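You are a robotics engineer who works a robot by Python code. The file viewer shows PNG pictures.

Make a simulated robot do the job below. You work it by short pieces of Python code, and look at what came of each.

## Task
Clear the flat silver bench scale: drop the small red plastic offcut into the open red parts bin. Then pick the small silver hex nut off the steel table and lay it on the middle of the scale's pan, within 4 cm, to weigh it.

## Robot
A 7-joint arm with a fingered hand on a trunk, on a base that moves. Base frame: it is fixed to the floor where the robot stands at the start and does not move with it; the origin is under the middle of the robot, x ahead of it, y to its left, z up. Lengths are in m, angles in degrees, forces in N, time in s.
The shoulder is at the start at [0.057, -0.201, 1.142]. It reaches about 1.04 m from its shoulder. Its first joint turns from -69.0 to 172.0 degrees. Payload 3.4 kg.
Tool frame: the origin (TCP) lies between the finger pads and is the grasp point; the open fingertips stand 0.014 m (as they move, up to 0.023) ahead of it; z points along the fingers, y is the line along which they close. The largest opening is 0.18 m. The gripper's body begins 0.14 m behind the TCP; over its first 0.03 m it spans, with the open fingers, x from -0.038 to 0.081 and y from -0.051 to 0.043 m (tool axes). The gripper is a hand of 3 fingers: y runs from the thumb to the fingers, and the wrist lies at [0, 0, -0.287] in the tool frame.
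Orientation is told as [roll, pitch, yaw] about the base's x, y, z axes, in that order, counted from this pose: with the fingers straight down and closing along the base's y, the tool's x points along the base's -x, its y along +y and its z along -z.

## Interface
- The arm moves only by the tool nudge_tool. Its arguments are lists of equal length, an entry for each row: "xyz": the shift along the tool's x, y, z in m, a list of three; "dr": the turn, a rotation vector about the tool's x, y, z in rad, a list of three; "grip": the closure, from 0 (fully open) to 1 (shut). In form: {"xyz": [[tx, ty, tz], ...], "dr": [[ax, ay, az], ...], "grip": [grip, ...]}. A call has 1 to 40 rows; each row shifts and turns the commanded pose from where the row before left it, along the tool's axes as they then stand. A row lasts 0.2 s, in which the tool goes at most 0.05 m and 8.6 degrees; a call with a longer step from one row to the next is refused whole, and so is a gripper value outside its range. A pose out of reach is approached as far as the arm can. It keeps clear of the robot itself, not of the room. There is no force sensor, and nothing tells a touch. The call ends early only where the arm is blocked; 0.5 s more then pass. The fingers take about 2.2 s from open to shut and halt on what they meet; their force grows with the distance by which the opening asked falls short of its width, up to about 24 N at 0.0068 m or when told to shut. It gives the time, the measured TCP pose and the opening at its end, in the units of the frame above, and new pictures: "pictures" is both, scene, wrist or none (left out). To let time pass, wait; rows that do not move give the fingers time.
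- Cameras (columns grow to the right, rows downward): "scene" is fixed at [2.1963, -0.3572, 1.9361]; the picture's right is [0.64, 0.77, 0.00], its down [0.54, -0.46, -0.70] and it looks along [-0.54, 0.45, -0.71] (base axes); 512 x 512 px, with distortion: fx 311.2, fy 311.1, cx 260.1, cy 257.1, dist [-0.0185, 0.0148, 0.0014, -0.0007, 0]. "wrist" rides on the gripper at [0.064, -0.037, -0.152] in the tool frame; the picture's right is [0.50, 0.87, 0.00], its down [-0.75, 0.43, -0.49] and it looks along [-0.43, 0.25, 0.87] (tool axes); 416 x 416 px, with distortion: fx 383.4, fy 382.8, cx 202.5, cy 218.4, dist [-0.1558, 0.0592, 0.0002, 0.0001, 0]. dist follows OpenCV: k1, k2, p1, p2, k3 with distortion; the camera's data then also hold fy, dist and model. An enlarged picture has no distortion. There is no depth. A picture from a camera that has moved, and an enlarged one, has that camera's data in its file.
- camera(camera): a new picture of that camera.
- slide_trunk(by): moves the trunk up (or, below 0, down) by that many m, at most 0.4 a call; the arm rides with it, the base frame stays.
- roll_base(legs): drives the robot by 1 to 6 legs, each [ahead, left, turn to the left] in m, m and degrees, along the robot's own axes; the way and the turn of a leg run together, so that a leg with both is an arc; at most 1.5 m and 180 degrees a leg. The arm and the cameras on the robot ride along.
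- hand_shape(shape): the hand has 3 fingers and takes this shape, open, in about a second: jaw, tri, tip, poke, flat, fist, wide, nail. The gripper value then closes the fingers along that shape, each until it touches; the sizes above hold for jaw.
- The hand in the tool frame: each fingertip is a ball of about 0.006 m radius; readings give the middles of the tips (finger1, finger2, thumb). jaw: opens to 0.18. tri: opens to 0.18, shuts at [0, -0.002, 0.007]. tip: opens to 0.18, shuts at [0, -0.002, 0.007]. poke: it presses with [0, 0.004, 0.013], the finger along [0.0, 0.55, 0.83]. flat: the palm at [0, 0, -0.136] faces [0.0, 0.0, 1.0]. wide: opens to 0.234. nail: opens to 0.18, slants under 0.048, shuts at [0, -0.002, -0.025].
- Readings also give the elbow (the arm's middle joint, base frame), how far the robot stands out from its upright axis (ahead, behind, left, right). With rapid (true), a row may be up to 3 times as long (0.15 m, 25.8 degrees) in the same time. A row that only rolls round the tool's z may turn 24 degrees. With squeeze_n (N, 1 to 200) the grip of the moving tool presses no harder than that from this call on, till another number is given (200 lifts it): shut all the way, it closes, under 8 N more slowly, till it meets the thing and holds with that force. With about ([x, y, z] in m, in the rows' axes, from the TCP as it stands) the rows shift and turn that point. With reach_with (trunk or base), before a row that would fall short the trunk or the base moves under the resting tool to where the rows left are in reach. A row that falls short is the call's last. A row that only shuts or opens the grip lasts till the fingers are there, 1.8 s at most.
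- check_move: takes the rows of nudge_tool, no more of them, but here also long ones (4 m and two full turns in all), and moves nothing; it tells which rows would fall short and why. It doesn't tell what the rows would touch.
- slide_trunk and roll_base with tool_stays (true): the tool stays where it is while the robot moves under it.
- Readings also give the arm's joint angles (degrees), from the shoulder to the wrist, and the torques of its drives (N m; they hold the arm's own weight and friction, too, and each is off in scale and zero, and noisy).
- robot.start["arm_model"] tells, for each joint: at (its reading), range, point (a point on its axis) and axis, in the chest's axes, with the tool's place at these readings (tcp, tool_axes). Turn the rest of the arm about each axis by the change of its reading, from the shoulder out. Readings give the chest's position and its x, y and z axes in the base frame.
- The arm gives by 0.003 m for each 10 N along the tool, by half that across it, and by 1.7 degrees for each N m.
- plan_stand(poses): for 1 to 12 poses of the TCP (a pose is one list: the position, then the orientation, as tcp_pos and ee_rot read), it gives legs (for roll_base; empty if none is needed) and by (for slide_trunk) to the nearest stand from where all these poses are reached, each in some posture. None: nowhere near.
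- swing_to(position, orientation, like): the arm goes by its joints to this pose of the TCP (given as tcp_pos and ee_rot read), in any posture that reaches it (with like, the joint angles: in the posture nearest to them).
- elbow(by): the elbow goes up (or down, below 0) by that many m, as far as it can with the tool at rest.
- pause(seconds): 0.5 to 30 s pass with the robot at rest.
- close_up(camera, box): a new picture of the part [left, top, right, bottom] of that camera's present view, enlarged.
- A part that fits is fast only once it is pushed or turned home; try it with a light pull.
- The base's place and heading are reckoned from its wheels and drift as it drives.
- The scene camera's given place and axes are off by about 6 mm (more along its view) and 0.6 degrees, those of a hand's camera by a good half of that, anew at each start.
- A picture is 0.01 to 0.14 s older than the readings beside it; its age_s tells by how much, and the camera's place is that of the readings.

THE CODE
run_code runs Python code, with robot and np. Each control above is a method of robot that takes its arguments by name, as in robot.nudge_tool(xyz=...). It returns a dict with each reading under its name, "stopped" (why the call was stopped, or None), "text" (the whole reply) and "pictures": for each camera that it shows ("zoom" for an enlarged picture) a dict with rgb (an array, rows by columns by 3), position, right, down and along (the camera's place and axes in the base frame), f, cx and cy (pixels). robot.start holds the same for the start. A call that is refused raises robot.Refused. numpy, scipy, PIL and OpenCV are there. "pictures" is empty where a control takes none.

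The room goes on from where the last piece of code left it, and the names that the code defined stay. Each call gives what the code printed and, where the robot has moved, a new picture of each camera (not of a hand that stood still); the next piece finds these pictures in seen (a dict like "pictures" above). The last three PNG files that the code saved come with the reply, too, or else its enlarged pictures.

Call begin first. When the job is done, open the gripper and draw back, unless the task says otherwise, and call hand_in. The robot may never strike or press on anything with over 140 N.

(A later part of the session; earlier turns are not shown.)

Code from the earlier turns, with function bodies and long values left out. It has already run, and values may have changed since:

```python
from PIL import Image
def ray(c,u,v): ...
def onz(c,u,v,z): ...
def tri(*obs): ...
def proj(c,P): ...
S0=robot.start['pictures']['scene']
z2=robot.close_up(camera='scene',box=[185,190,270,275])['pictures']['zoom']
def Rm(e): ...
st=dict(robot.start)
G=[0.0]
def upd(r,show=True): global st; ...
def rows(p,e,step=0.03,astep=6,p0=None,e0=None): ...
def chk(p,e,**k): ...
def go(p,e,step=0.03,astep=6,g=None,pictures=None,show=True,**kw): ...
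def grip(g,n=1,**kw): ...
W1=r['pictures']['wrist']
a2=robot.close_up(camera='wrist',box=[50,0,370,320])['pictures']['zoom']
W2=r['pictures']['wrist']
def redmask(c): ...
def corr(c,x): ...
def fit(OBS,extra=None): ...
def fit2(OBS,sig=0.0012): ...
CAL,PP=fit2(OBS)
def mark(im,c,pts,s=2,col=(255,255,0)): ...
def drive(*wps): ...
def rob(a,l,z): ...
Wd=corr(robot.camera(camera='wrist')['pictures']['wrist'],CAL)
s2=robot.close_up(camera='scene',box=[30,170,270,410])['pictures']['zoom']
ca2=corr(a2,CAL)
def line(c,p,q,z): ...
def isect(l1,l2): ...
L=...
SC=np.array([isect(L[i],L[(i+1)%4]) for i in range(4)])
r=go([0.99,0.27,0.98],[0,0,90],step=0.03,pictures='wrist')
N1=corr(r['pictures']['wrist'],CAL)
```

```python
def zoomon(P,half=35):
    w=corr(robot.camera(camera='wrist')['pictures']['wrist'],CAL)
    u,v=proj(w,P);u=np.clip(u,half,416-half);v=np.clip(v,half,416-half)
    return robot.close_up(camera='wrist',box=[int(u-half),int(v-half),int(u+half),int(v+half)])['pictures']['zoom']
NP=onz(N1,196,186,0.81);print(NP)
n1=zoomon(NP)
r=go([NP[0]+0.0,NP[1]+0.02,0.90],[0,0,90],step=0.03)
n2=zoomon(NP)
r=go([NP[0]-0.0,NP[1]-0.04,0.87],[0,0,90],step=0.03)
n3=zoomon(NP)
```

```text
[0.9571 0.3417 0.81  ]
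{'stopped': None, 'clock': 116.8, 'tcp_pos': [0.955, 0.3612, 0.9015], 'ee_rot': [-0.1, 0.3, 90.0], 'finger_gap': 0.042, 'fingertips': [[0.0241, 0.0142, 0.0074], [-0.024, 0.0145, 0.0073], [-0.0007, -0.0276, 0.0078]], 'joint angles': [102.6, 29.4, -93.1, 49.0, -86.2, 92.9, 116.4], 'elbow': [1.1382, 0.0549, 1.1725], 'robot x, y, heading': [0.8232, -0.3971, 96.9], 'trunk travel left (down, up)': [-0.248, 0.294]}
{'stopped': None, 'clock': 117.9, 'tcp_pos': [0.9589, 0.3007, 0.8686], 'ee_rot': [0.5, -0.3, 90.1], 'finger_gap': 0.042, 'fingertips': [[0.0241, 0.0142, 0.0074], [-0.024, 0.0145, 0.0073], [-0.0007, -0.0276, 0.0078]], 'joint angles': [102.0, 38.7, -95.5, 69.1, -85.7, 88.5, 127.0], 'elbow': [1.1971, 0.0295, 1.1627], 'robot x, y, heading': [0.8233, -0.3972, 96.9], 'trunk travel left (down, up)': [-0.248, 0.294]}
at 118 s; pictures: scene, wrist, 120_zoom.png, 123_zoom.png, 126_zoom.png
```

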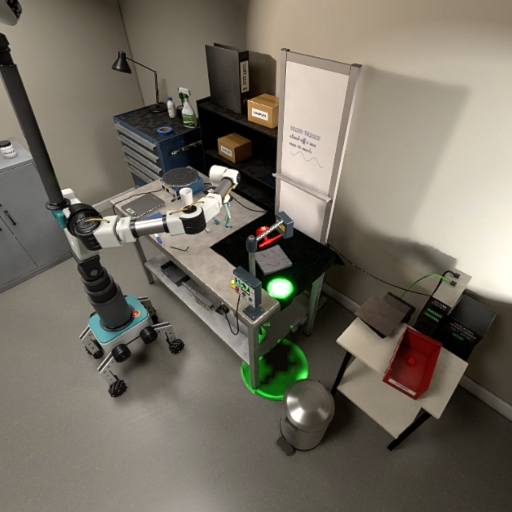

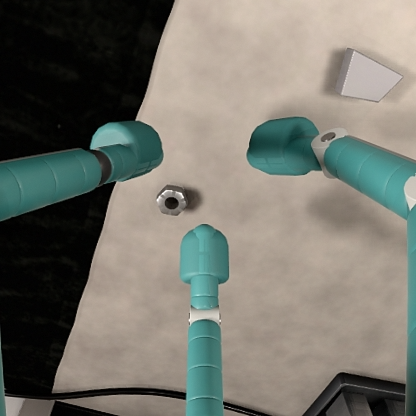

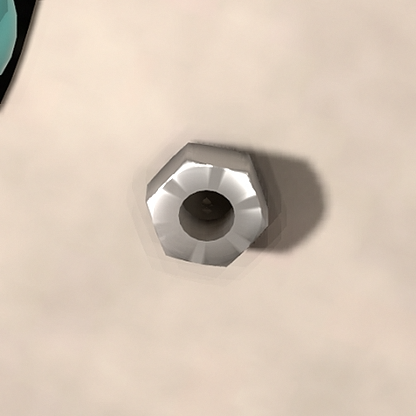

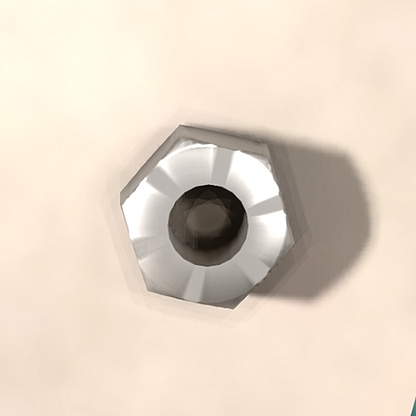

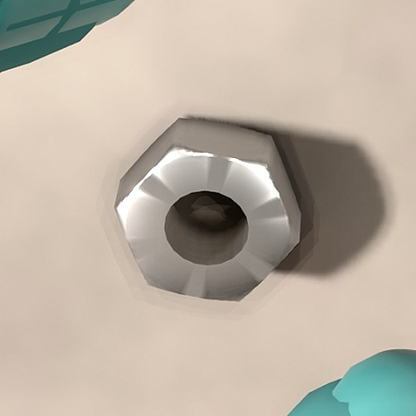

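```python
k1,k2,k3=[corr(c,CAL) for c in (n1,n2,n3)]
top=tri((k1,206,216),(k2,208.5,226),(k3,206.5,228));print('top',top)
print('pairs',tri((k1,206,216),(k2,208.5,226)),tri((k2,208.5,226),(k3,206.5,228)))
print('bottom corner',tri((k1,190,142),(k2,181,125),(k3,181,118)),tri((k1,249,151),(k2,270,139),(k3,271,134)))
zt=top[0][2]
H=np.array([onz(k3,u,v,zt-0.0007) for u,v in [(175,148),(267,166),(293,243),(238,301),(149,287),(117,208)]]);print(H,H.mean(0))
for h in H:
    d=h-H.mean(0);print(np.linalg.norm(d[:2]),np.degrees(np.arctan2(d[1],d[0])))
for k,p in zip((k1,k2,k3),[(206,216),(208.5,226),(206.5,228)]):print(onz(k,*p,zt))
print('table by start views',tri((corr(W1,CAL),26,388),(corr(W2,CAL),30,325)))
```

```text
top (array([0.957 , 0.3424, 0.8119]), [0.0003, 0.0004, 0.0003])
pairs (array([0.9566, 0.3428, 0.81  ]), [0.0002, 0.0002]) (array([0.957 , 0.3423, 0.8126]), [0.0003, 0.0003])
bottom corner (array([0.964 , 0.3359, 0.8045]), [0.0005, 0.0002, 0.0004]) (array([0.9552, 0.3321, 0.8058]), [0.0006, 0.0005, 0.0005])
[[0.9641 0.3365 0.8112]
 [0.955  0.3337 0.8112]
 [0.9485 0.3402 0.8112]
 [0.9502 0.3491 0.8112]
 [0.959  0.3523 0.8112]
 [0.9661 0.3456 0.8112]] [0.9571 0.3429 0.8112]
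0.00939832474431283 -42.58148937498323
0.009467995778775608 -102.96408371675709
0.00910488806086195 -162.44888315884558
0.009356626308196251 138.28677105835774
0.009586127470845538 78.55592862814748
0.009368105264434429 16.815456025415486
[0.9572 0.3421 0.8119]
[0.9566 0.3424 0.8119]
[0.9572 0.3427 0.8119]
table by start views (array([0.9622, 0.0393, 0.8038]), [0.0004, 0.0004])
at 118 s; pictures: none, as the robot has not moved
```

```python
r=go([0.957,0.3425,0.90],[0,0,77.5],step=0.03)
r=upd(robot.hand_shape(shape='nail'));G[0]=0
r=grip(0.84,squeeze_n=24)
r=grip(0.84)
r=go([0.957,0.3425,0.825],[0,0,77.5],step=0.015,pictures='wrist')
n4=robot.close_up(camera='wrist',box=[135,110,275,280])['pictures']['zoom']
robot.close_up(camera='scene',box=[185,175,270,260]);
print(st['joint torques'])
```

```text
{'stopped': None, 'clock': 118.9, 'tcp_pos': [0.9543, 0.3438, 0.902], 'ee_rot': [-0.1, 0.0, 77.5], 'finger_gap': 0.042, 'fingertips': [[0.0241, 0.0142, 0.0074], [-0.024, 0.0145, 0.0073], [-0.0007, -0.0276, 0.0078]], 'joint angles': [104.0, 32.2, -95.1, 55.4, -84.9, 92.0, 132.5], 'elbow': [1.156, 0.0472, 1.1779], 'robot x, y, heading': [0.8232, -0.3972, 96.9], 'trunk travel left (down, up)': [-0.248, 0.294]}
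{'stopped': None, 'clock': 119.8, 'tcp_pos': [0.9544, 0.3439, 0.902], 'ee_rot': [-0.1, -0.1, 77.5], 'finger_gap': 0.1783, 'fingertips': [[0.083, 0.0473, 0.0078], [-0.0832, 0.0478, 0.007], [0.0005, -0.096, 0.0068]], 'joint angles': [104.0, 32.2, -95.1, 55.6, -85.0, 91.9, 132.6], 'elbow': [1.1575, 0.0487, 1.1791], 'robot x, y, heading': [0.8233, -0.3972, 96.9], 'trunk travel left (down, up)': [-0.248, 0.294]}
{'stopped': None, 'clock': 122.4, 'tcp_pos': [0.9543, 0.3439, 0.9019], 'ee_rot': [-0.1, -0.1, 77.5], 'finger_gap': 0.0243, 'fingertips': [[0.0125, 0.0072, -0.028], [-0.0113, 0.0075, -0.0282], [0.0002, -0.0157, -0.0276]], 'joint angles': [104.0, 32.2, -95.1, 55.6, -85.0, 91.9, 132.6], 'elbow': [1.1575, 0.0487, 1.1791], 'robot x, y, heading': [0.8233, -0.3972, 96.9], 'trunk travel left (down, up)': [-0.248, 0.294]}
{'stopped': None, 'clock': 122.7, 'tcp_pos': [0.9543, 0.3439, 0.9019], 'ee_rot': [-0.1, -0.1, 77.5], 'finger_gap': 0.0282, 'fingertips': [[0.0183, 0.0099, -0.024], [-0.0174, 0.01, -0.0252], [0.0, -0.0213, -0.0256]], 'joint angles': [104.0, 32.2, -95.1, 55.6, -85.0, 91.9, 132.6], 'elbow': [1.1575, 0.0487, 1.1791], 'robot x, y, heading': [0.8233, -0.3972, 96.9], 'trunk travel left (down, up)': [-0.248, 0.294]}
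{'stopped': None, 'clock': 124.4, 'tcp_pos': [0.9587, 0.3408, 0.8243], 'ee_rot': [-0.1, -0.1, 77.5], 'finger_gap': 0.0283, 'fingertips': [[0.0183, 0.0099, -0.024], [-0.0185, 0.0097, -0.0253], [0.0, -0.0213, -0.0256]], 'joint angles': [98.0, 33.1, -96.0, 57.1, -87.0, 85.6, 133.1], 'elbow': [1.1625, 0.0488, 1.1415], 'robot x, y, heading': [0.8233, -0.3972, 96.9], 'trunk travel left (down, up)': [-0.248, 0.294]}
[24.84, 0.09, 5.26, -1.25, 0.59, -0.13, -0.2]
at 124 s; pictures: scene, wrist, 133_zoom.png, 134_zoom.png
```

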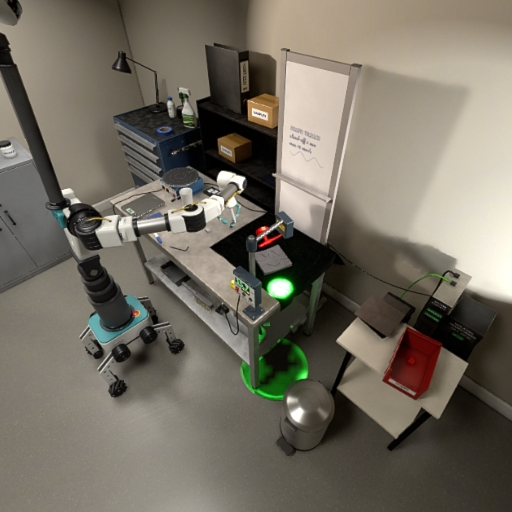

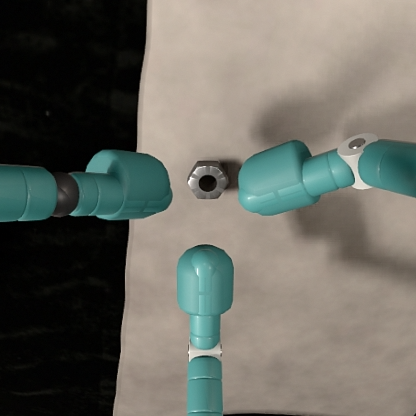

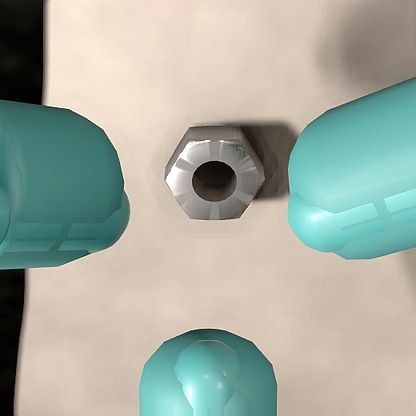

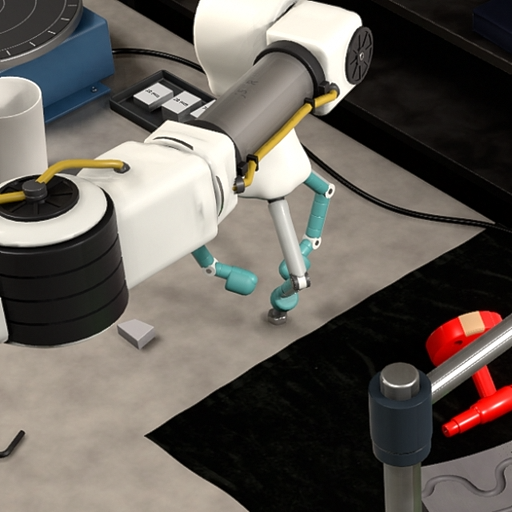

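```python
k4=corr(n4,CAL)
print(onz(k4,214.5,181.5,0.812),tri((k1,206,216),(k2,208.5,226),(k3,206.5,228),(k4,214.5,181.5)))
def tipsw():
    Rt=Rm(st['ee_rot']);return np.array([np.array(st['tcp_pos'])+Rt@np.array(f) for f in st['fingertips']])
for t in tipsw():print(t,proj(k4,t))
r=go([0.957,0.3425,0.797],[0,0,77.5],step=0.007,pictures='wrist')
print(st['joint torques'],tipsw(),tipsw().mean(0))
n5=robot.close_up(camera='wrist',box=[135,130,275,290])['pictures']['zoom']
robot.close_up(camera='scene',box=[205,200,255,250]);
```

```text
[0.9555 0.3422 0.812 ] (array([0.9565, 0.3427, 0.8111]), [0.0006, 0.0001, 0.0007, 0.0011])
[0.945  0.325  0.8483] [314.6941 200.5448]
[0.9532 0.3609 0.8496] [194.0127 374.6328]
[0.9794 0.3362 0.8499] [ 76.4292 206.2158]
{'stopped': None, 'clock': 126.0, 'tcp_pos': [0.9581, 0.3444, 0.797], 'ee_rot': [0.0, 0.3, 77.4], 'finger_gap': 0.0283, 'fingertips': [[0.0183, 0.0099, -0.024], [-0.0185, 0.0097, -0.0253], [0.0, -0.0213, -0.0256]], 'joint angles': [95.6, 32.1, -96.1, 54.8, -87.1, 83.7, 131.9], 'elbow': [1.156, 0.0506, 1.1279], 'robot x, y, heading': [0.8233, -0.3972, 96.9], 'trunk travel left (down, up)': [-0.248, 0.294]}
[24.77, -0.23, 5.47, -1.45, 0.75, 0.05, -0.3] [[0.9445 0.3288 0.8211]
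 [0.9527 0.3647 0.8222]
 [0.9789 0.3399 0.8226]] [0.9587 0.3445 0.822 ]
at 126 s; pictures: scene, wrist, 137_zoom.png, 138_zoom.png
```

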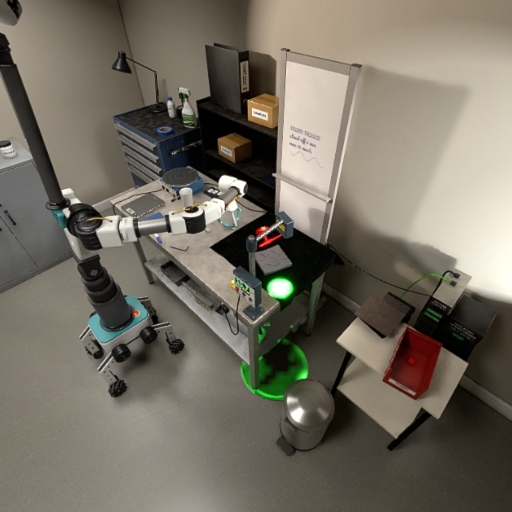

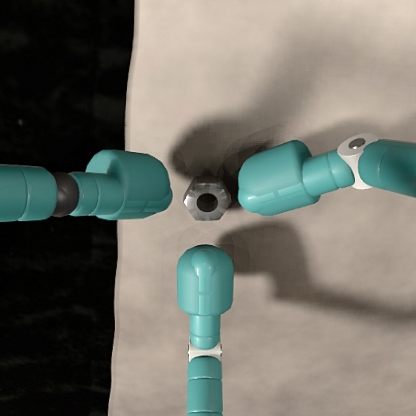

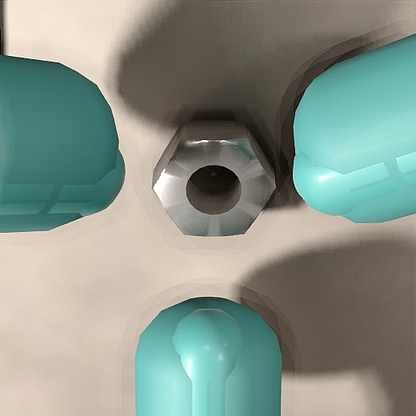

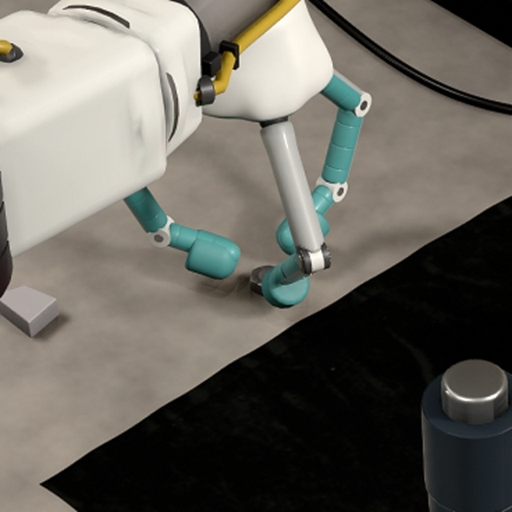

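```python
k5=corr(n5,CAL)
B=np.array([onz(k5,*p,0.822) for p in [(322,187),(207,340),(97,178)]]);nn=onz(k5,213.5,190,0.8115)
print(B,B.mean(0),nn, nn-B.mean(0))
off=(nn-B.mean(0))[:2]
def shift(d,n=1,**kw):
    Rt=Rm(st['ee_rot']);x=(Rt.T@np.array(d)/n).tolist()
    return upd(robot.nudge_tool(xyz=[x]*n,dr=[[0,0,0]]*n,grip=[G[0]]*n,**kw),False)
def rep(): print(st['stopped'],st['tcp_pos'],st['ee_rot'],st['finger_gap'],st['fingertips'],st['joint torques'])
shift([off[0],off[1],-0.002]);rep()
for i in range(3):
    shift([0,0,-0.002]);rep()
n6=robot.close_up(camera='wrist',box=[135,130,275,290])['pictures']['zoom']
robot.close_up(camera='scene',box=[205,200,255,250]);
```

```text
[[0.9407 0.3333 0.822 ]
 [0.9485 0.3642 0.822 ]
 [0.9722 0.3416 0.822 ]] [0.9538 0.3464 0.822 ] [0.9539 0.3436 0.8115] [ 0.0001 -0.0028 -0.0105]
None [0.9575, 0.3403, 0.7967] [0.0, 0.3, 77.4] 0.0283 [[0.0183, 0.0099, -0.024], [-0.0185, 0.0097, -0.0253], [0.0, -0.0213, -0.0256]] [25.23, -0.01, 5.18, -1.77, 0.64, -0.1, -0.28]
None [0.9575, 0.3407, 0.794] [0.0, 0.3, 77.4] 0.0283 [[0.0183, 0.0099, -0.024], [-0.0185, 0.0097, -0.0253], [0.0, -0.0213, -0.0256]] [24.48, -0.2, 5.32, -1.33, 0.78, -0.01, -0.24]
None [0.9573, 0.3408, 0.7923] [0.0, 0.4, 77.4] 0.0283 [[0.0183, 0.0099, -0.024], [-0.0185, 0.0097, -0.0253], [0.0, -0.0213, -0.0256]] [25.03, 0.68, 5.2, -1.13, 0.58, -0.15, -0.16]
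None [0.958, 0.3402, 0.7888] [0.0, 0.4, 77.4] 0.0283 [[0.0183, 0.0099, -0.024], [-0.0185, 0.0097, -0.0253], [0.0, -0.0213, -0.0256]] [25.12, 0.06, 5.17, -1.16, 0.59, -0.11, -0.19]
at 128 s; pictures: scene, wrist, 144_zoom.png, 145_zoom.png
```

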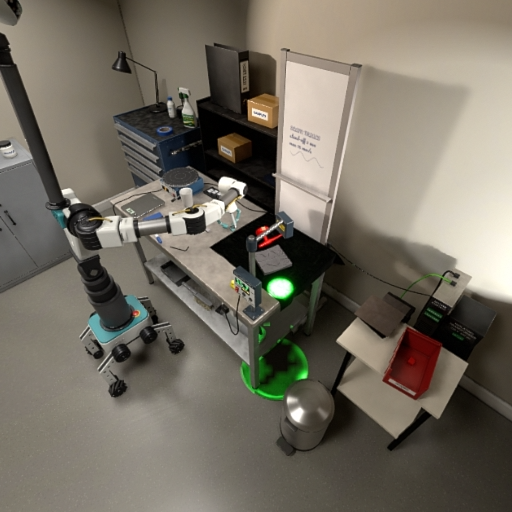

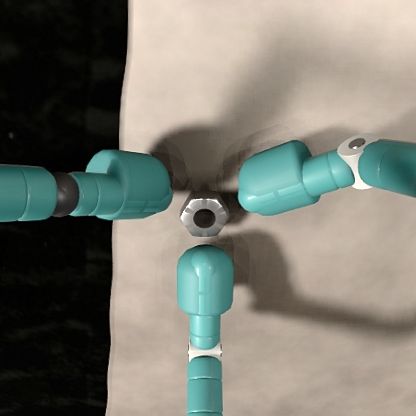

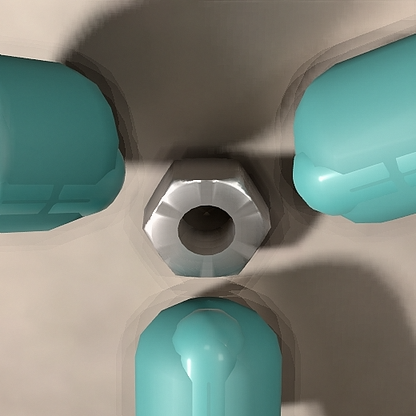

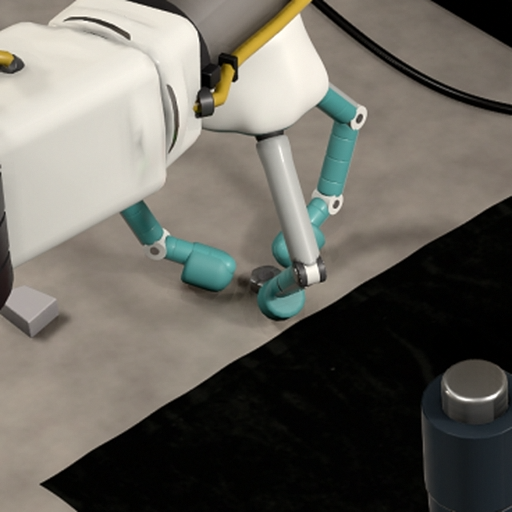

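```python
f0=np.array(st['fingertips'])
for i in range(6):
    shift([0,0,-0.0015]);rep()
    if st['joint torques'][0]<23.3 or np.abs(np.array(st['fingertips'])-f0)[:,2].max()>0.0016 or st['stopped']:break
n6=robot.close_up(camera='wrist',box=[135,130,275,290])['pictures']['zoom']
robot.close_up(camera='scene',box=[205,200,255,250]);
```

```text
None [0.9572, 0.3409, 0.7884] [0.0, 0.3, 77.4] 0.0283 [[0.0183, 0.0099, -0.024], [-0.0185, 0.0097, -0.0253], [0.0, -0.0213, -0.0256]] [24.8, 0.38, 5.44, -1.28, 0.6, -0.1, -0.26]
None [0.9586, 0.3407, 0.7874] [0.0, 0.3, 77.4] 0.0283 [[0.0183, 0.0099, -0.024], [-0.0185, 0.0097, -0.0253], [0.0, -0.0213, -0.0256]] [25.12, 0.88, 5.33, -1.28, 0.64, -0.12, -0.15]
None [0.9579, 0.3413, 0.7854] [0.0, 0.4, 77.4] 0.0283 [[0.0183, 0.0099, -0.024], [-0.0185, 0.0097, -0.0253], [0.0, -0.0213, -0.0256]] [24.87, -0.29, 5.37, -1.31, 0.6, -0.1, -0.21]
None [0.9584, 0.3411, 0.783] [0.0, 0.4, 77.4] 0.0283 [[0.0183, 0.0099, -0.024], [-0.0185, 0.0097, -0.0253], [0.0, -0.0213, -0.0256]] [25.15, -0.26, 5.2, -1.39, 0.62, -0.13, -0.21]
None [0.9583, 0.3401, 0.7826] [0.0, 0.3, 77.4] 0.0283 [[0.0183, 0.0099, -0.024], [-0.0185, 0.0097, -0.0253], [0.0, -0.0213, -0.0256]] [24.57, 0.48, 5.03, -1.07, 0.59, -0.05, -0.18]
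None [0.9584, 0.3401, 0.7822] [0.0, 0.3, 77.4] 0.0287 [[0.0183, 0.0099, -0.024], [-0.0185, 0.0097, -0.0253], [0.0, -0.0213, -0.0256]] [23.39, -0.4, 4.28, -0.71, 0.6, -0.26, -0.16]
at 132 s; pictures: scene, wrist, 153_zoom.png, 154_zoom.png
```

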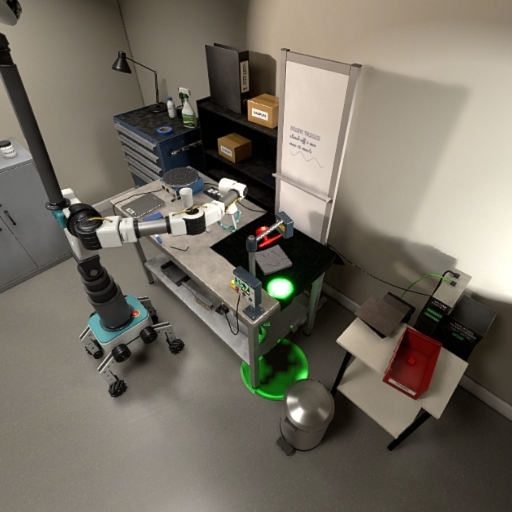

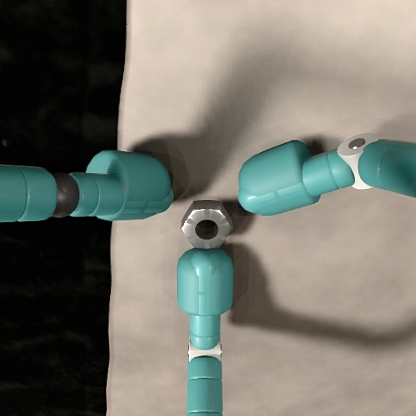

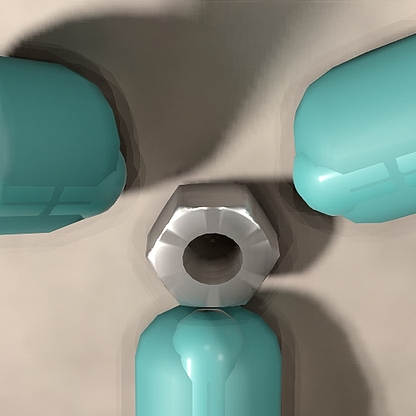

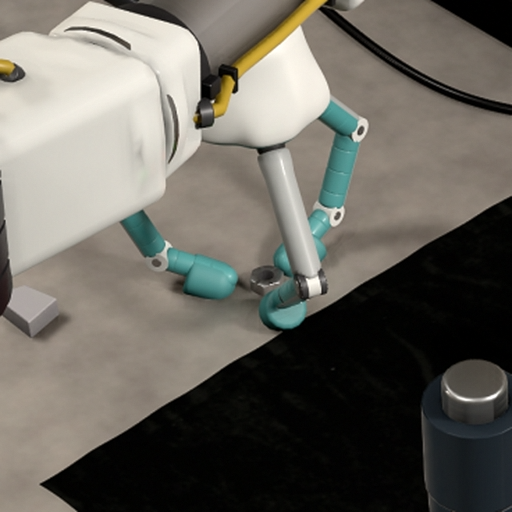

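```python
r=grip(1.0,squeeze_n=5);rep()
n7=robot.close_up(camera='wrist',box=[135,130,275,290])['pictures']['zoom']
robot.close_up(camera='scene',box=[205,200,255,250]);
```

```text
{'stopped': None, 'clock': 132.9, 'tcp_pos': [0.9563, 0.3402, 0.782], 'ee_rot': [0.0, 0.3, 77.4], 'finger_gap': 0.0141, 'fingertips': [[0.0114, 0.0064, -0.0252], [-0.011, 0.0064, -0.025], [-0.0001, -0.0119, -0.0254]], 'joint angles': [94.3, 32.4, -96.3, 55.4, -87.6, 82.4, 132.3], 'elbow': [1.1568, 0.0503, 1.1192], 'robot x, y, heading': [0.8233, -0.3972, 96.9], 'trunk travel left (down, up)': [-0.248, 0.294]}
None [0.9563, 0.3402, 0.782] [0.0, 0.3, 77.4] 0.0141 [[0.0114, 0.0064, -0.0252], [-0.011, 0.0064, -0.025], [-0.0001, -0.0119, -0.0254]] [23.56, 0.03, 4.68, -1.42, 0.75, 0.11, -0.24]
at 133 s; pictures: scene, wrist, 157_zoom.png, 158_zoom.png
```

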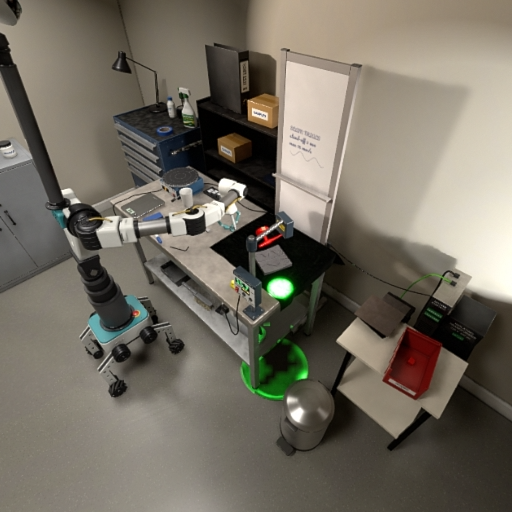

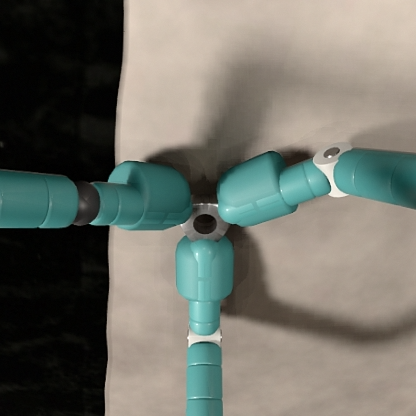

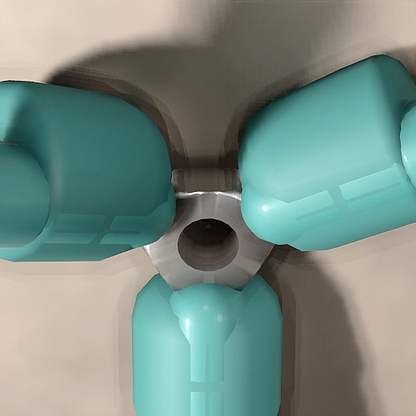

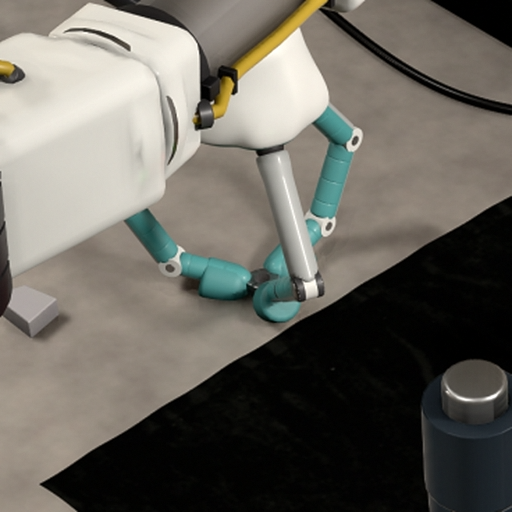

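```python
shift([0,0,0.04],n=5);rep()
upd(robot.pause(seconds=1.5),False);rep()
n8=robot.close_up(camera='wrist',box=[135,130,275,290])['pictures']['zoom']
robot.close_up(camera='scene',box=[205,200,255,250]);
```

```text
None [0.958, 0.3409, 0.8192] [0.0, 0.3, 77.4] 0.0139 [[0.0114, 0.0064, -0.0252], [-0.011, 0.0064, -0.025], [-0.0002, -0.0132, -0.0247]] [25.82, -0.35, 5.67, -1.6, 0.76, 0.03, -0.3]
None [0.9579, 0.3408, 0.8189] [0.0, 0.3, 77.4] 0.0139 [[0.0114, 0.0064, -0.0252], [-0.011, 0.0064, -0.025], [-0.0002, -0.0132, -0.0247]] [25.33, 0.08, 5.34, -1.36, 0.7, -0.04, -0.18]
at 136 s; pictures: scene, wrist, 162_zoom.png, 163_zoom.png
```

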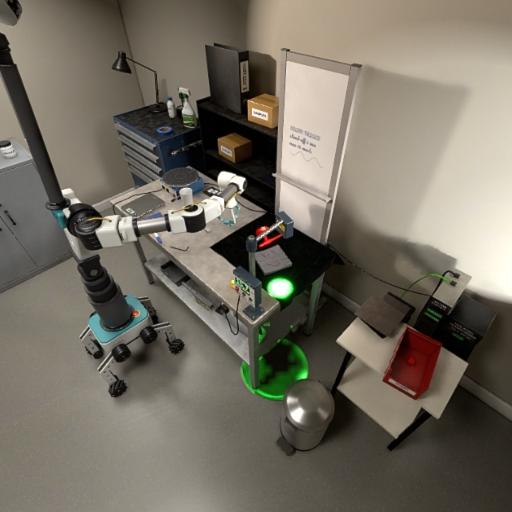

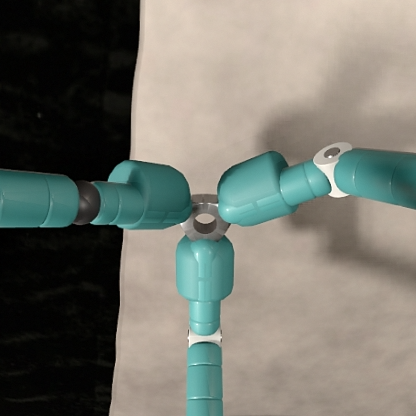

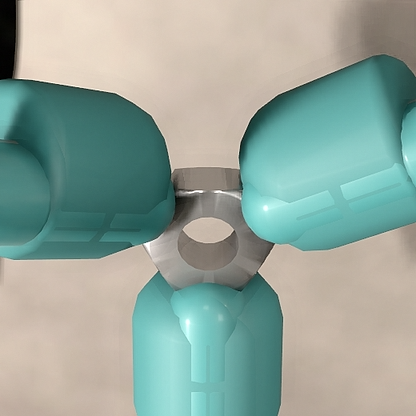

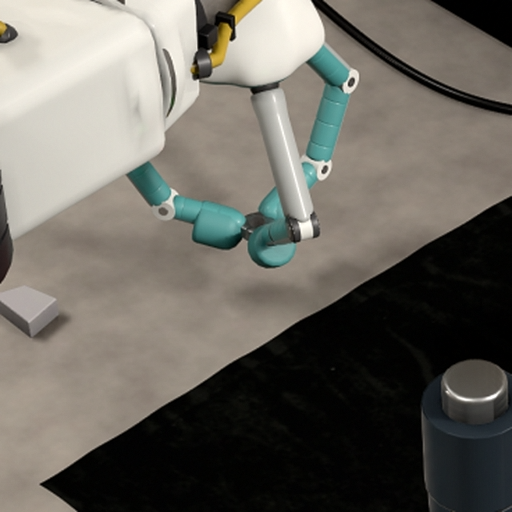

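```python
r=go([0.957,0.33,0.95],[0,0,77.5],step=0.012)
chk([0.5,0.0,0.95],[0,0,120],step=0.02)
r=go([0.75,0.08,0.96],[0,0,100],step=0.018)
r=go([0.52,0.0,0.98],[0,0,120],step=0.018,pictures='wrist')
P1=corr(r['pictures']['wrist'],CAL)
p1=corr(robot.close_up(camera='wrist',box=[0,0,416,416])['pictures']['zoom'],CAL)
```

```text
{'stopped': None, 'clock': 138.5, 'tcp_pos': [0.9588, 0.3288, 0.9502], 'ee_rot': [-0.1, -0.1, 77.4], 'finger_gap': 0.0138, 'fingertips': [[0.0114, 0.0064, -0.0252], [-0.011, 0.0064, -0.025], [0.0004, -0.0122, -0.026]], 'joint angles': [107.1, 33.8, -92.7, 58.5, -84.8, 96.6, 134.2], 'elbow': [1.1684, 0.0419, 1.1959], 'robot x, y, heading': [0.8233, -0.3972, 96.9], 'trunk travel left (down, up)': [-0.248, 0.294]}
every row is in reach
fingertips at the last pose, as now bent (base frame): [[0.5, -0.013, 0.975], [0.489, 0.006, 0.975], [0.51, 0.005, 0.976]]
{'stopped': None, 'clock': 142.9, 'tcp_pos': [0.7489, 0.0792, 0.9609], 'ee_rot': [0.5, -0.2, 100.2], 'finger_gap': 0.0139, 'fingertips': [[0.0114, 0.0064, -0.0252], [-0.011, 0.0064, -0.025], [-0.0004, -0.0128, -0.0263]], 'joint angles': [111.5, 23.7, -90.4, 98.3, -77.0, 93.0, 161.4], 'elbow': [1.1044, 0.0579, 1.225], 'robot x, y, heading': [0.8233, -0.3972, 96.9], 'trunk travel left (down, up)': [-0.248, 0.294]}
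{'stopped': None, 'clock': 146.8, 'tcp_pos': [0.5208, 0.0024, 0.9793], 'ee_rot': [-0.2, 0.1, 119.8], 'finger_gap': 0.0139, 'fingertips': [[0.0114, 0.0064, -0.0252], [-0.011, 0.0064, -0.025], [-0.0004, -0.0128, -0.0263]], 'joint angles': [112.1, -11.1, -88.6, 71.1, -75.6, 93.5, 149.7], 'elbow': [0.8737, 0.0309, 1.2391], 'robot x, y, heading': [0.8233, -0.3972, 96.9], 'trunk travel left (down, up)': [-0.25, 0.292]}
at 147 s; pictures: scene, wrist, 169_zoom.png
```

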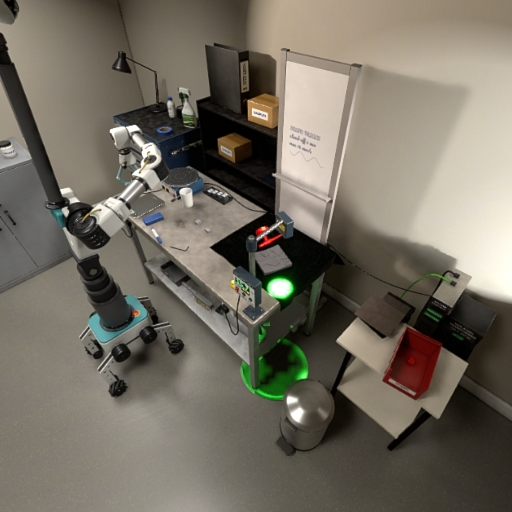

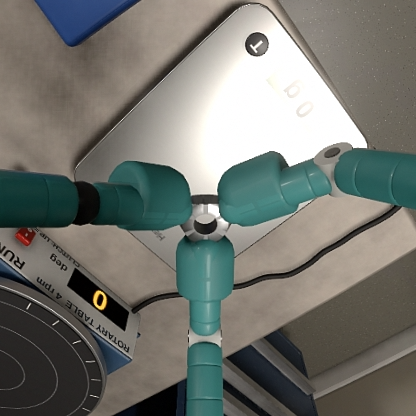

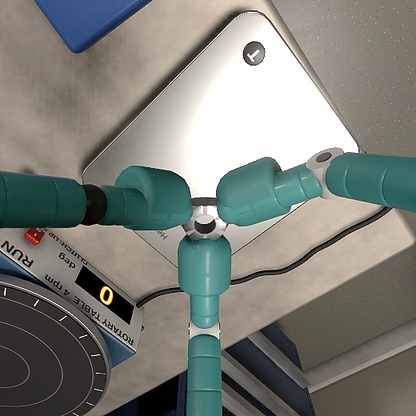

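```python
L=[line(P1,(300,207),(237,252),0.8225),line(P1,(130,232),(172,268),0.8225),line(P1,(232,13),(81,163),0.8225),line(P1,(272,13),(363,136),0.8225)]
SC2=np.array([isect(L[i],L[(i+1)%4]) for i in range(4)]);print(SC2,SC2.mean(0),[np.linalg.norm(SC2[i]-SC2[i-1]) for i in range(4)])
T2=onz(P1,257,44.5,0.8225);print(T2, T2[:2]+SC.mean(0)-PP[4][:2])
PC=SC2.mean(0)
assert np.linalg.norm(PC-(T2[:2]+SC.mean(0)-PP[4][:2]))<0.012
r=go([PC[0],PC[1],0.83],[0,0,120],step=0.015,pictures='wrist');rep()
P2=corr(r['pictures']['wrist'],CAL)
robot.close_up(camera='scene',box=[100,160,185,245]);
```

```text
[[ 0.3694  0.1039]
 [ 0.5272  0.1377]
 [ 0.5745 -0.0725]
 [ 0.4129 -0.1074]] [0.471  0.0154] [np.float64(0.21570258173662799), np.float64(0.16143921647856274), np.float64(0.2154930163235186), np.float64(0.16537772411969862)]
[ 0.5408 -0.0567  0.8225] [0.471  0.0207]
{'stopped': None, 'clock': 149.4, 'tcp_pos': [0.472, 0.0158, 0.8282], 'ee_rot': [0.0, 0.0, 120.3], 'finger_gap': 0.0139, 'fingertips': [[0.0114, 0.0064, -0.0252], [-0.011, 0.0064, -0.025], [-0.0004, -0.0128, -0.0263]], 'joint angles': [100.1, -18.8, -98.5, 61.1, -83.1, 83.1, 145.7], 'elbow': [0.8229, 0.0217, 1.1559], 'robot x, y, heading': [0.8233, -0.3972, 96.9], 'trunk travel left (down, up)': [-0.25, 0.292]}
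None [0.472, 0.0158, 0.8282] [0.0, 0.0, 120.3] 0.0139 [[0.0114, 0.0064, -0.0252], [-0.011, 0.0064, -0.025], [-0.0004, -0.0128, -0.0263]] [20.21, 1.36, 5.39, -1.48, 0.6, -0.1, -0.14]
at 149 s; pictures: scene, wrist, 172_zoom.png
```

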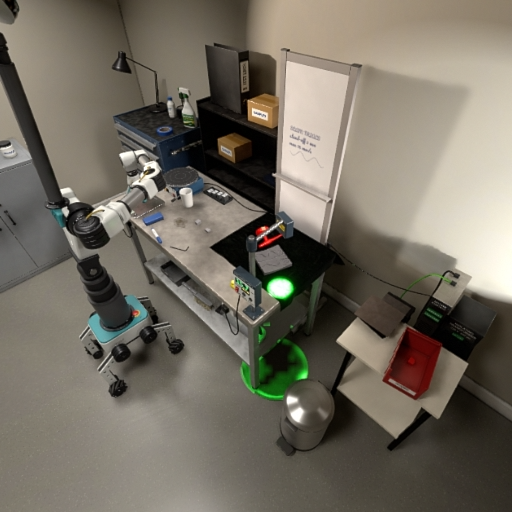

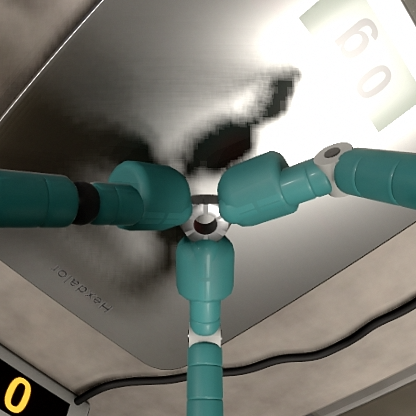

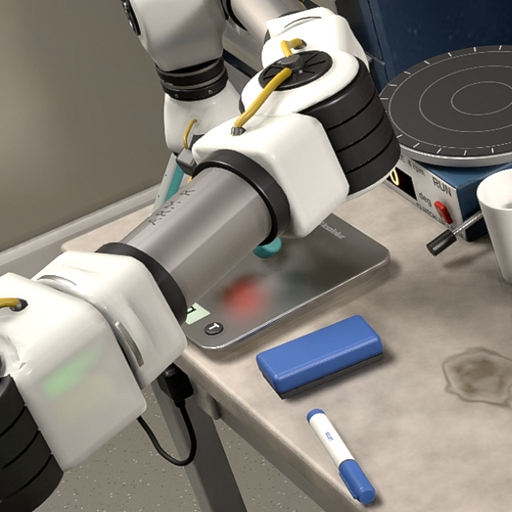

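```python
r=go([PC[0],PC[1]+0.002,0.808],[0,0,120],step=0.006,show=False);rep()
def disp():
    return robot.close_up(camera='wrist',box=[296,0,416,140])['pictures']['zoom']['rgb']
ims=[disp()]
for i in range(3):
    shift([0,0,-0.0015]);rep();ims.append(disp())
Image.fromarray(np.hstack([np.clip((i/255.)**3*255,0,255).astype(np.uint8) for i in ims])).save('disp.png')
```

```text
None [0.4704, 0.0156, 0.8081] [0.1, 0.0, 119.8] 0.0137 [[0.0095, 0.0054, -0.0249], [-0.011, 0.0064, -0.025], [0.0, -0.0128, -0.0255]] [20.11, 0.34, 5.75, -1.61, 0.66, -0.08, -0.18]
None [0.4694, 0.0168, 0.8065] [0.1, 0.0, 119.8] 0.0137 [[0.0095, 0.0054, -0.0249], [-0.011, 0.0064, -0.025], [0.0002, -0.0124, -0.026]] [20.3, 0.07, 5.17, -2.04, 0.54, -0.12, -0.21]
None [0.4701, 0.0162, 0.8059] [0.1, 0.0, 119.8] 0.0137 [[0.0095, 0.0054, -0.0249], [-0.011, 0.0064, -0.025], [0.0002, -0.0124, -0.026]] [20.05, 0.12, 5.4, -1.3, 0.63, -0.13, -0.21]
None [0.4686, 0.0161, 0.8037] [0.1, 0.0, 119.8] 0.0137 [[0.0095, 0.0054, -0.0249], [-0.011, 0.0064, -0.025], [0.0002, -0.0124, -0.026]] [19.98, -0.14, 5.35, -2.18, 0.64, -0.03, -0.22]
at 152 s; pictures: scene, wrist, disp.png
```

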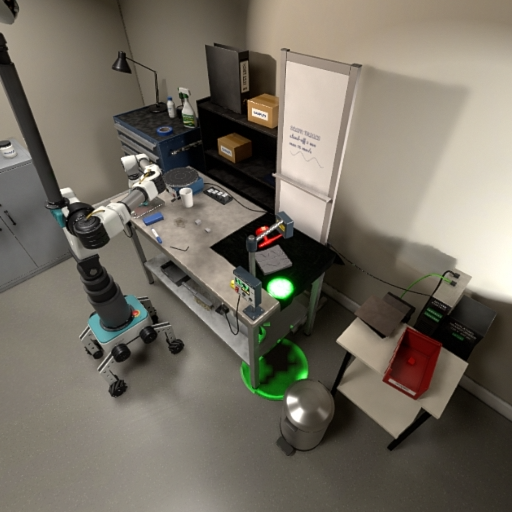

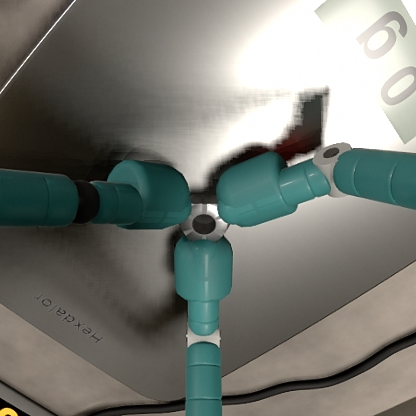

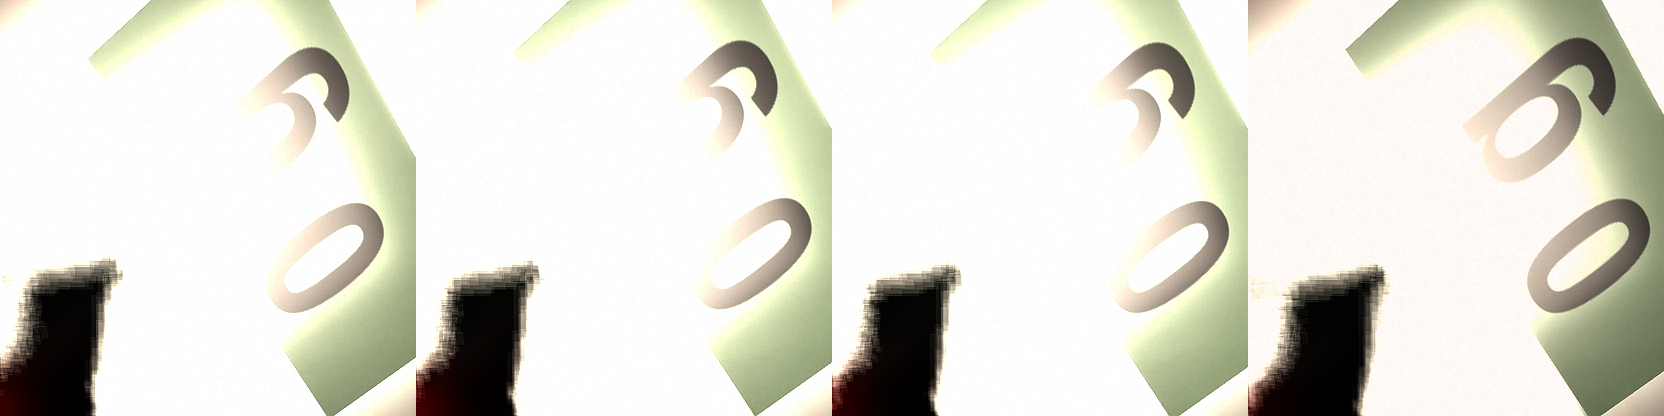

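```python
ims=[]
for i in range(2):
    shift([0,0,-0.001]);upd(robot.pause(seconds=0.6),False);rep();ims.append(disp())
Image.fromarray(np.hstack([np.clip((i/255.)**3*255,0,255).astype(np.uint8) for i in ims])).save('disp.png')
```

```text
None [0.4698, 0.0163, 0.8017] [0.1, 0.0, 119.8] 0.0137 [[0.0107, 0.0048, -0.0248], [-0.011, 0.0064, -0.025], [0.0002, -0.0124, -0.026]] [20.53, 0.66, 5.74, -1.59, 0.7, -0.03, -0.24]
None [0.4697, 0.0169, 0.8009] [0.1, 0.0, 119.8] 0.0136 [[0.0116, 0.0059, -0.0249], [-0.011, 0.0064, -0.025], [-0.001, -0.0123, -0.0262]] [20.02, -0.48, 5.79, -1.47, 0.69, -0.03, -0.22]
at 155 s; pictures: scene, wrist, disp.png
```

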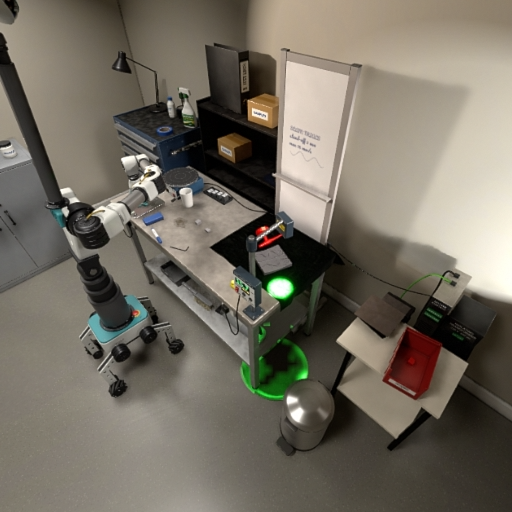

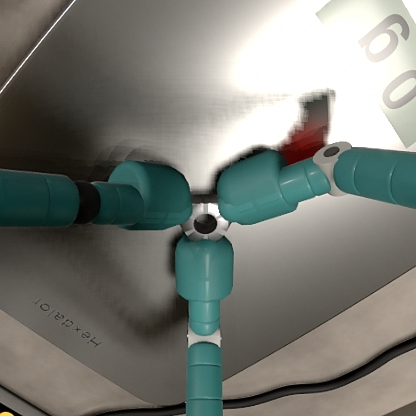

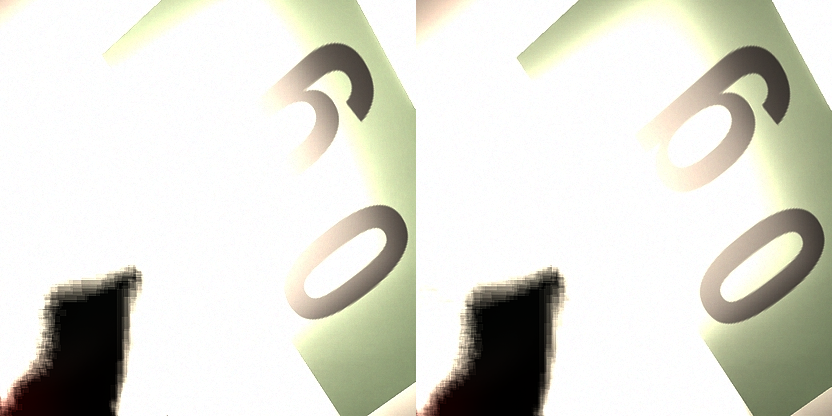

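```python
ims=[]
for i in range(2):
    shift([0,0,-0.001]);upd(robot.pause(seconds=0.6),False);rep();ims.append(disp())
    if st['joint torques'][0]<19.2:break
Image.fromarray(np.hstack([np.clip((i/255.)**3*255,0,255).astype(np.uint8) for i in ims])).save('disp.png')
```

```text
None [0.4697, 0.0168, 0.8009] [0.1, 0.0, 119.8] 0.0136 [[0.0116, 0.0059, -0.0249], [-0.011, 0.0064, -0.025], [-0.001, -0.0123, -0.0262]] [20.51, 0.21, 5.62, -1.47, 0.68, -0.07, -0.17]
None [0.4691, 0.0154, 0.7997] [0.1, 0.0, 119.8] 0.0137 [[0.0102, 0.0062, -0.0243], [-0.011, 0.0064, -0.025], [-0.001, -0.0123, -0.0262]] [20.13, 0.16, 5.71, -1.78, 0.67, 0.0, -0.22]
at 157 s; pictures: scene, wrist, disp.png
```

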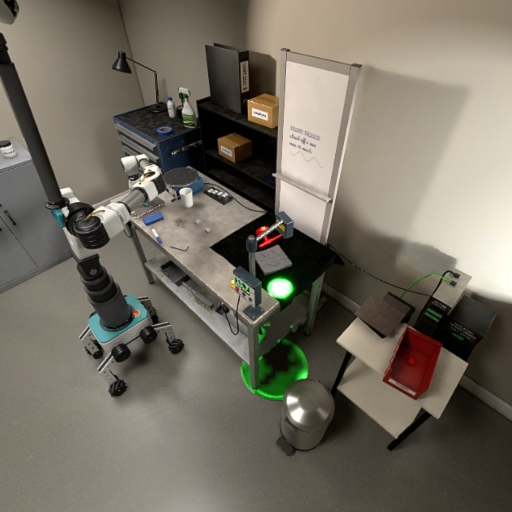

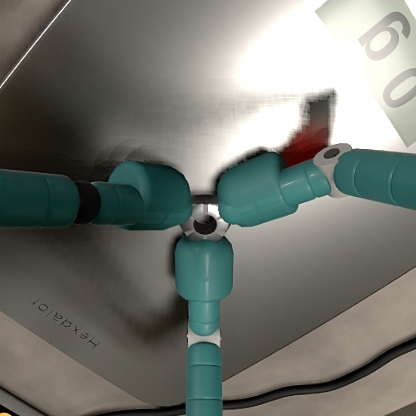

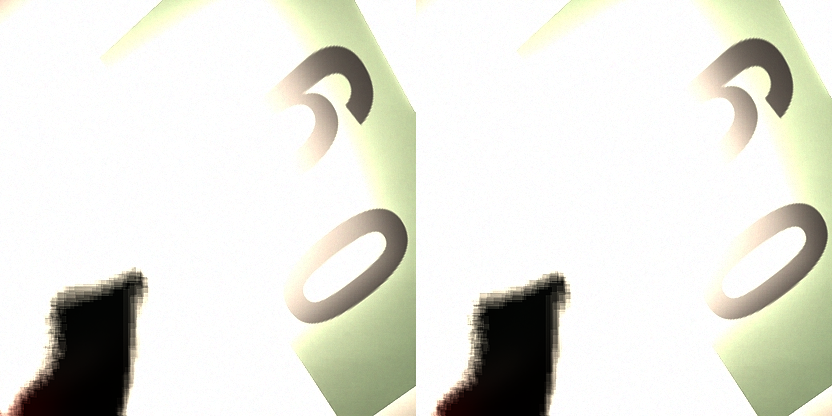

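```python
ims=[]
for i in range(2):
    shift([0,0,-0.001]);upd(robot.pause(seconds=0.6),False);rep();ims.append(disp())
    if st['joint torques'][0]<19.4:break
Image.fromarray(np.hstack([np.clip((i/255.)**3*255,0,255).astype(np.uint8) for i in ims])).save('disp.png')
```

```text
None [0.4697, 0.016, 0.7997] [0.1, 0.0, 119.8] 0.0137 [[0.0102, 0.0062, -0.0243], [-0.011, 0.0064, -0.025], [-0.001, -0.0123, -0.0262]] [20.39, 0.25, 5.66, -1.79, 0.65, -0.02, -0.24]
None [0.4698, 0.0157, 0.7994] [0.1, 0.0, 119.8] 0.0137 [[0.0102, 0.0062, -0.0243], [-0.011, 0.0064, -0.025], [-0.001, -0.0123, -0.0262]] [19.11, -0.51, 4.92, -1.35, 0.77, 0.01, -0.22]
at 159 s; pictures: scene, wrist, disp.png
```

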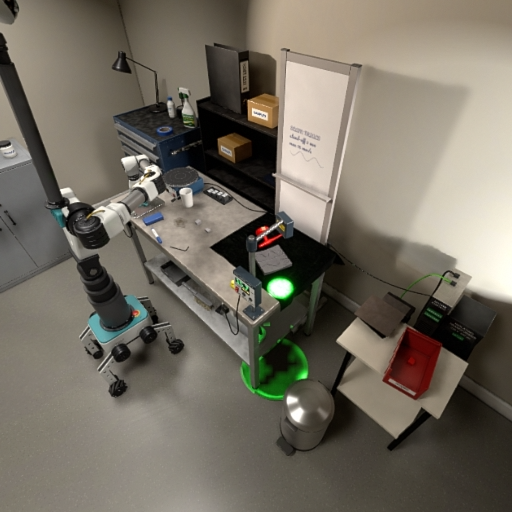

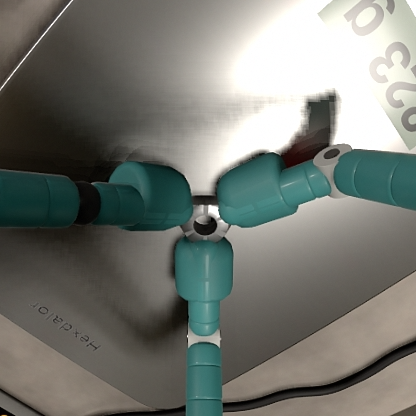

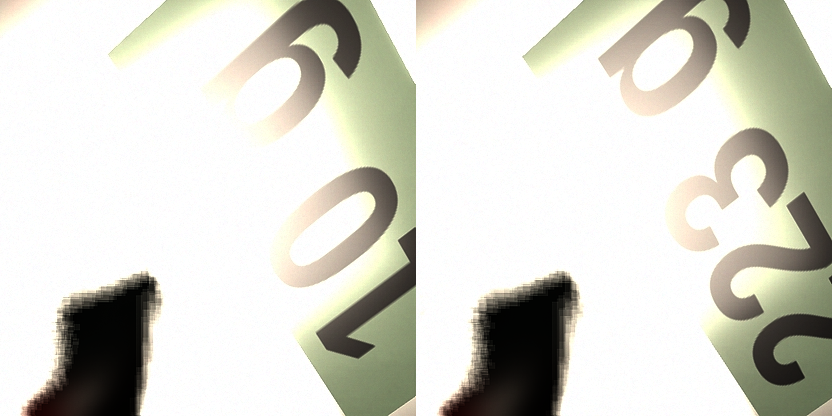

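```python
shift([0,0,0.001]);rep()
r=grip(0.80);r=grip(0.80,n=2)
shift([0,0,0.04],n=5);rep()
r=go([PC[0],PC[1],0.93],[0,0,120],step=0.02,pictures='wrist')
```

```text
None [0.4698, 0.0156, 0.7995] [0.1, 0.0, 119.8] 0.0138 [[0.0111, 0.0062, -0.0255], [-0.0113, 0.0073, -0.025], [-0.001, -0.0123, -0.0262]] [19.29, -0.13, 4.78, -1.08, 0.76, -0.07, -0.16]
{'stopped': None, 'clock': 160.8, 'tcp_pos': [0.4696, 0.0164, 0.7999], 'ee_rot': [0.0, 0.0, 119.8], 'finger_gap': 0.0354, 'fingertips': [[0.0189, 0.0114, -0.0258], [-0.0184, 0.0095, -0.0257], [0.0004, -0.0232, -0.0259]], 'joint angles': [97.6, -19.4, -100.4, 59.9, -84.4, 81.1, 145.8], 'elbow': [0.8226, 0.018, 1.1383], 'robot x, y, heading': [0.8233, -0.3973, 96.9], 'trunk travel left (down, up)': [-0.25, 0.292]}
{'stopped': None, 'clock': 161.7, 'tcp_pos': [0.4681, 0.0155, 0.8], 'ee_rot': [0.0, 0.0, 119.8], 'finger_gap': 0.0348, 'fingertips': [[0.0206, 0.0115, -0.0255], [-0.0204, 0.0126, -0.0239], [0.0003, -0.0238, -0.0254]], 'joint angles': [97.7, -19.5, -100.3, 59.8, -84.4, 81.2, 145.8], 'elbow': [0.8191, 0.0179, 1.1389], 'robot x, y, heading': [0.8233, -0.3971, 96.9], 'trunk travel left (down, up)': [-0.25, 0.292]}
None [0.4693, 0.0151, 0.8385] [0.1, 0.0, 119.8] 0.0356 [[0.0209, 0.0123, -0.0231], [-0.0204, 0.0126, -0.0239], [-0.0001, -0.0246, -0.025]] [20.67, 0.86, 6.19, -2.25, 0.77, 0.07, -0.25]
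{'stopped': None, 'clock': 164.7, 'tcp_pos': [0.4684, 0.0163, 0.9321], 'ee_rot': [0.1, 0.0, 119.8], 'finger_gap': 0.0356, 'fingertips': [[0.0209, 0.0123, -0.0231], [-0.0204, 0.0126, -0.0239], [-0.0001, -0.0246, -0.025]], 'joint angles': [108.3, -18.9, -92.1, 59.3, -78.0, 90.4, 145.0], 'elbow': [0.827, 0.0122, 1.2106], 'robot x, y, heading': [0.8233, -0.3972, 96.9], 'trunk travel left (down, up)': [-0.25, 0.292]}
at 165 s; pictures: scene, wrist
```

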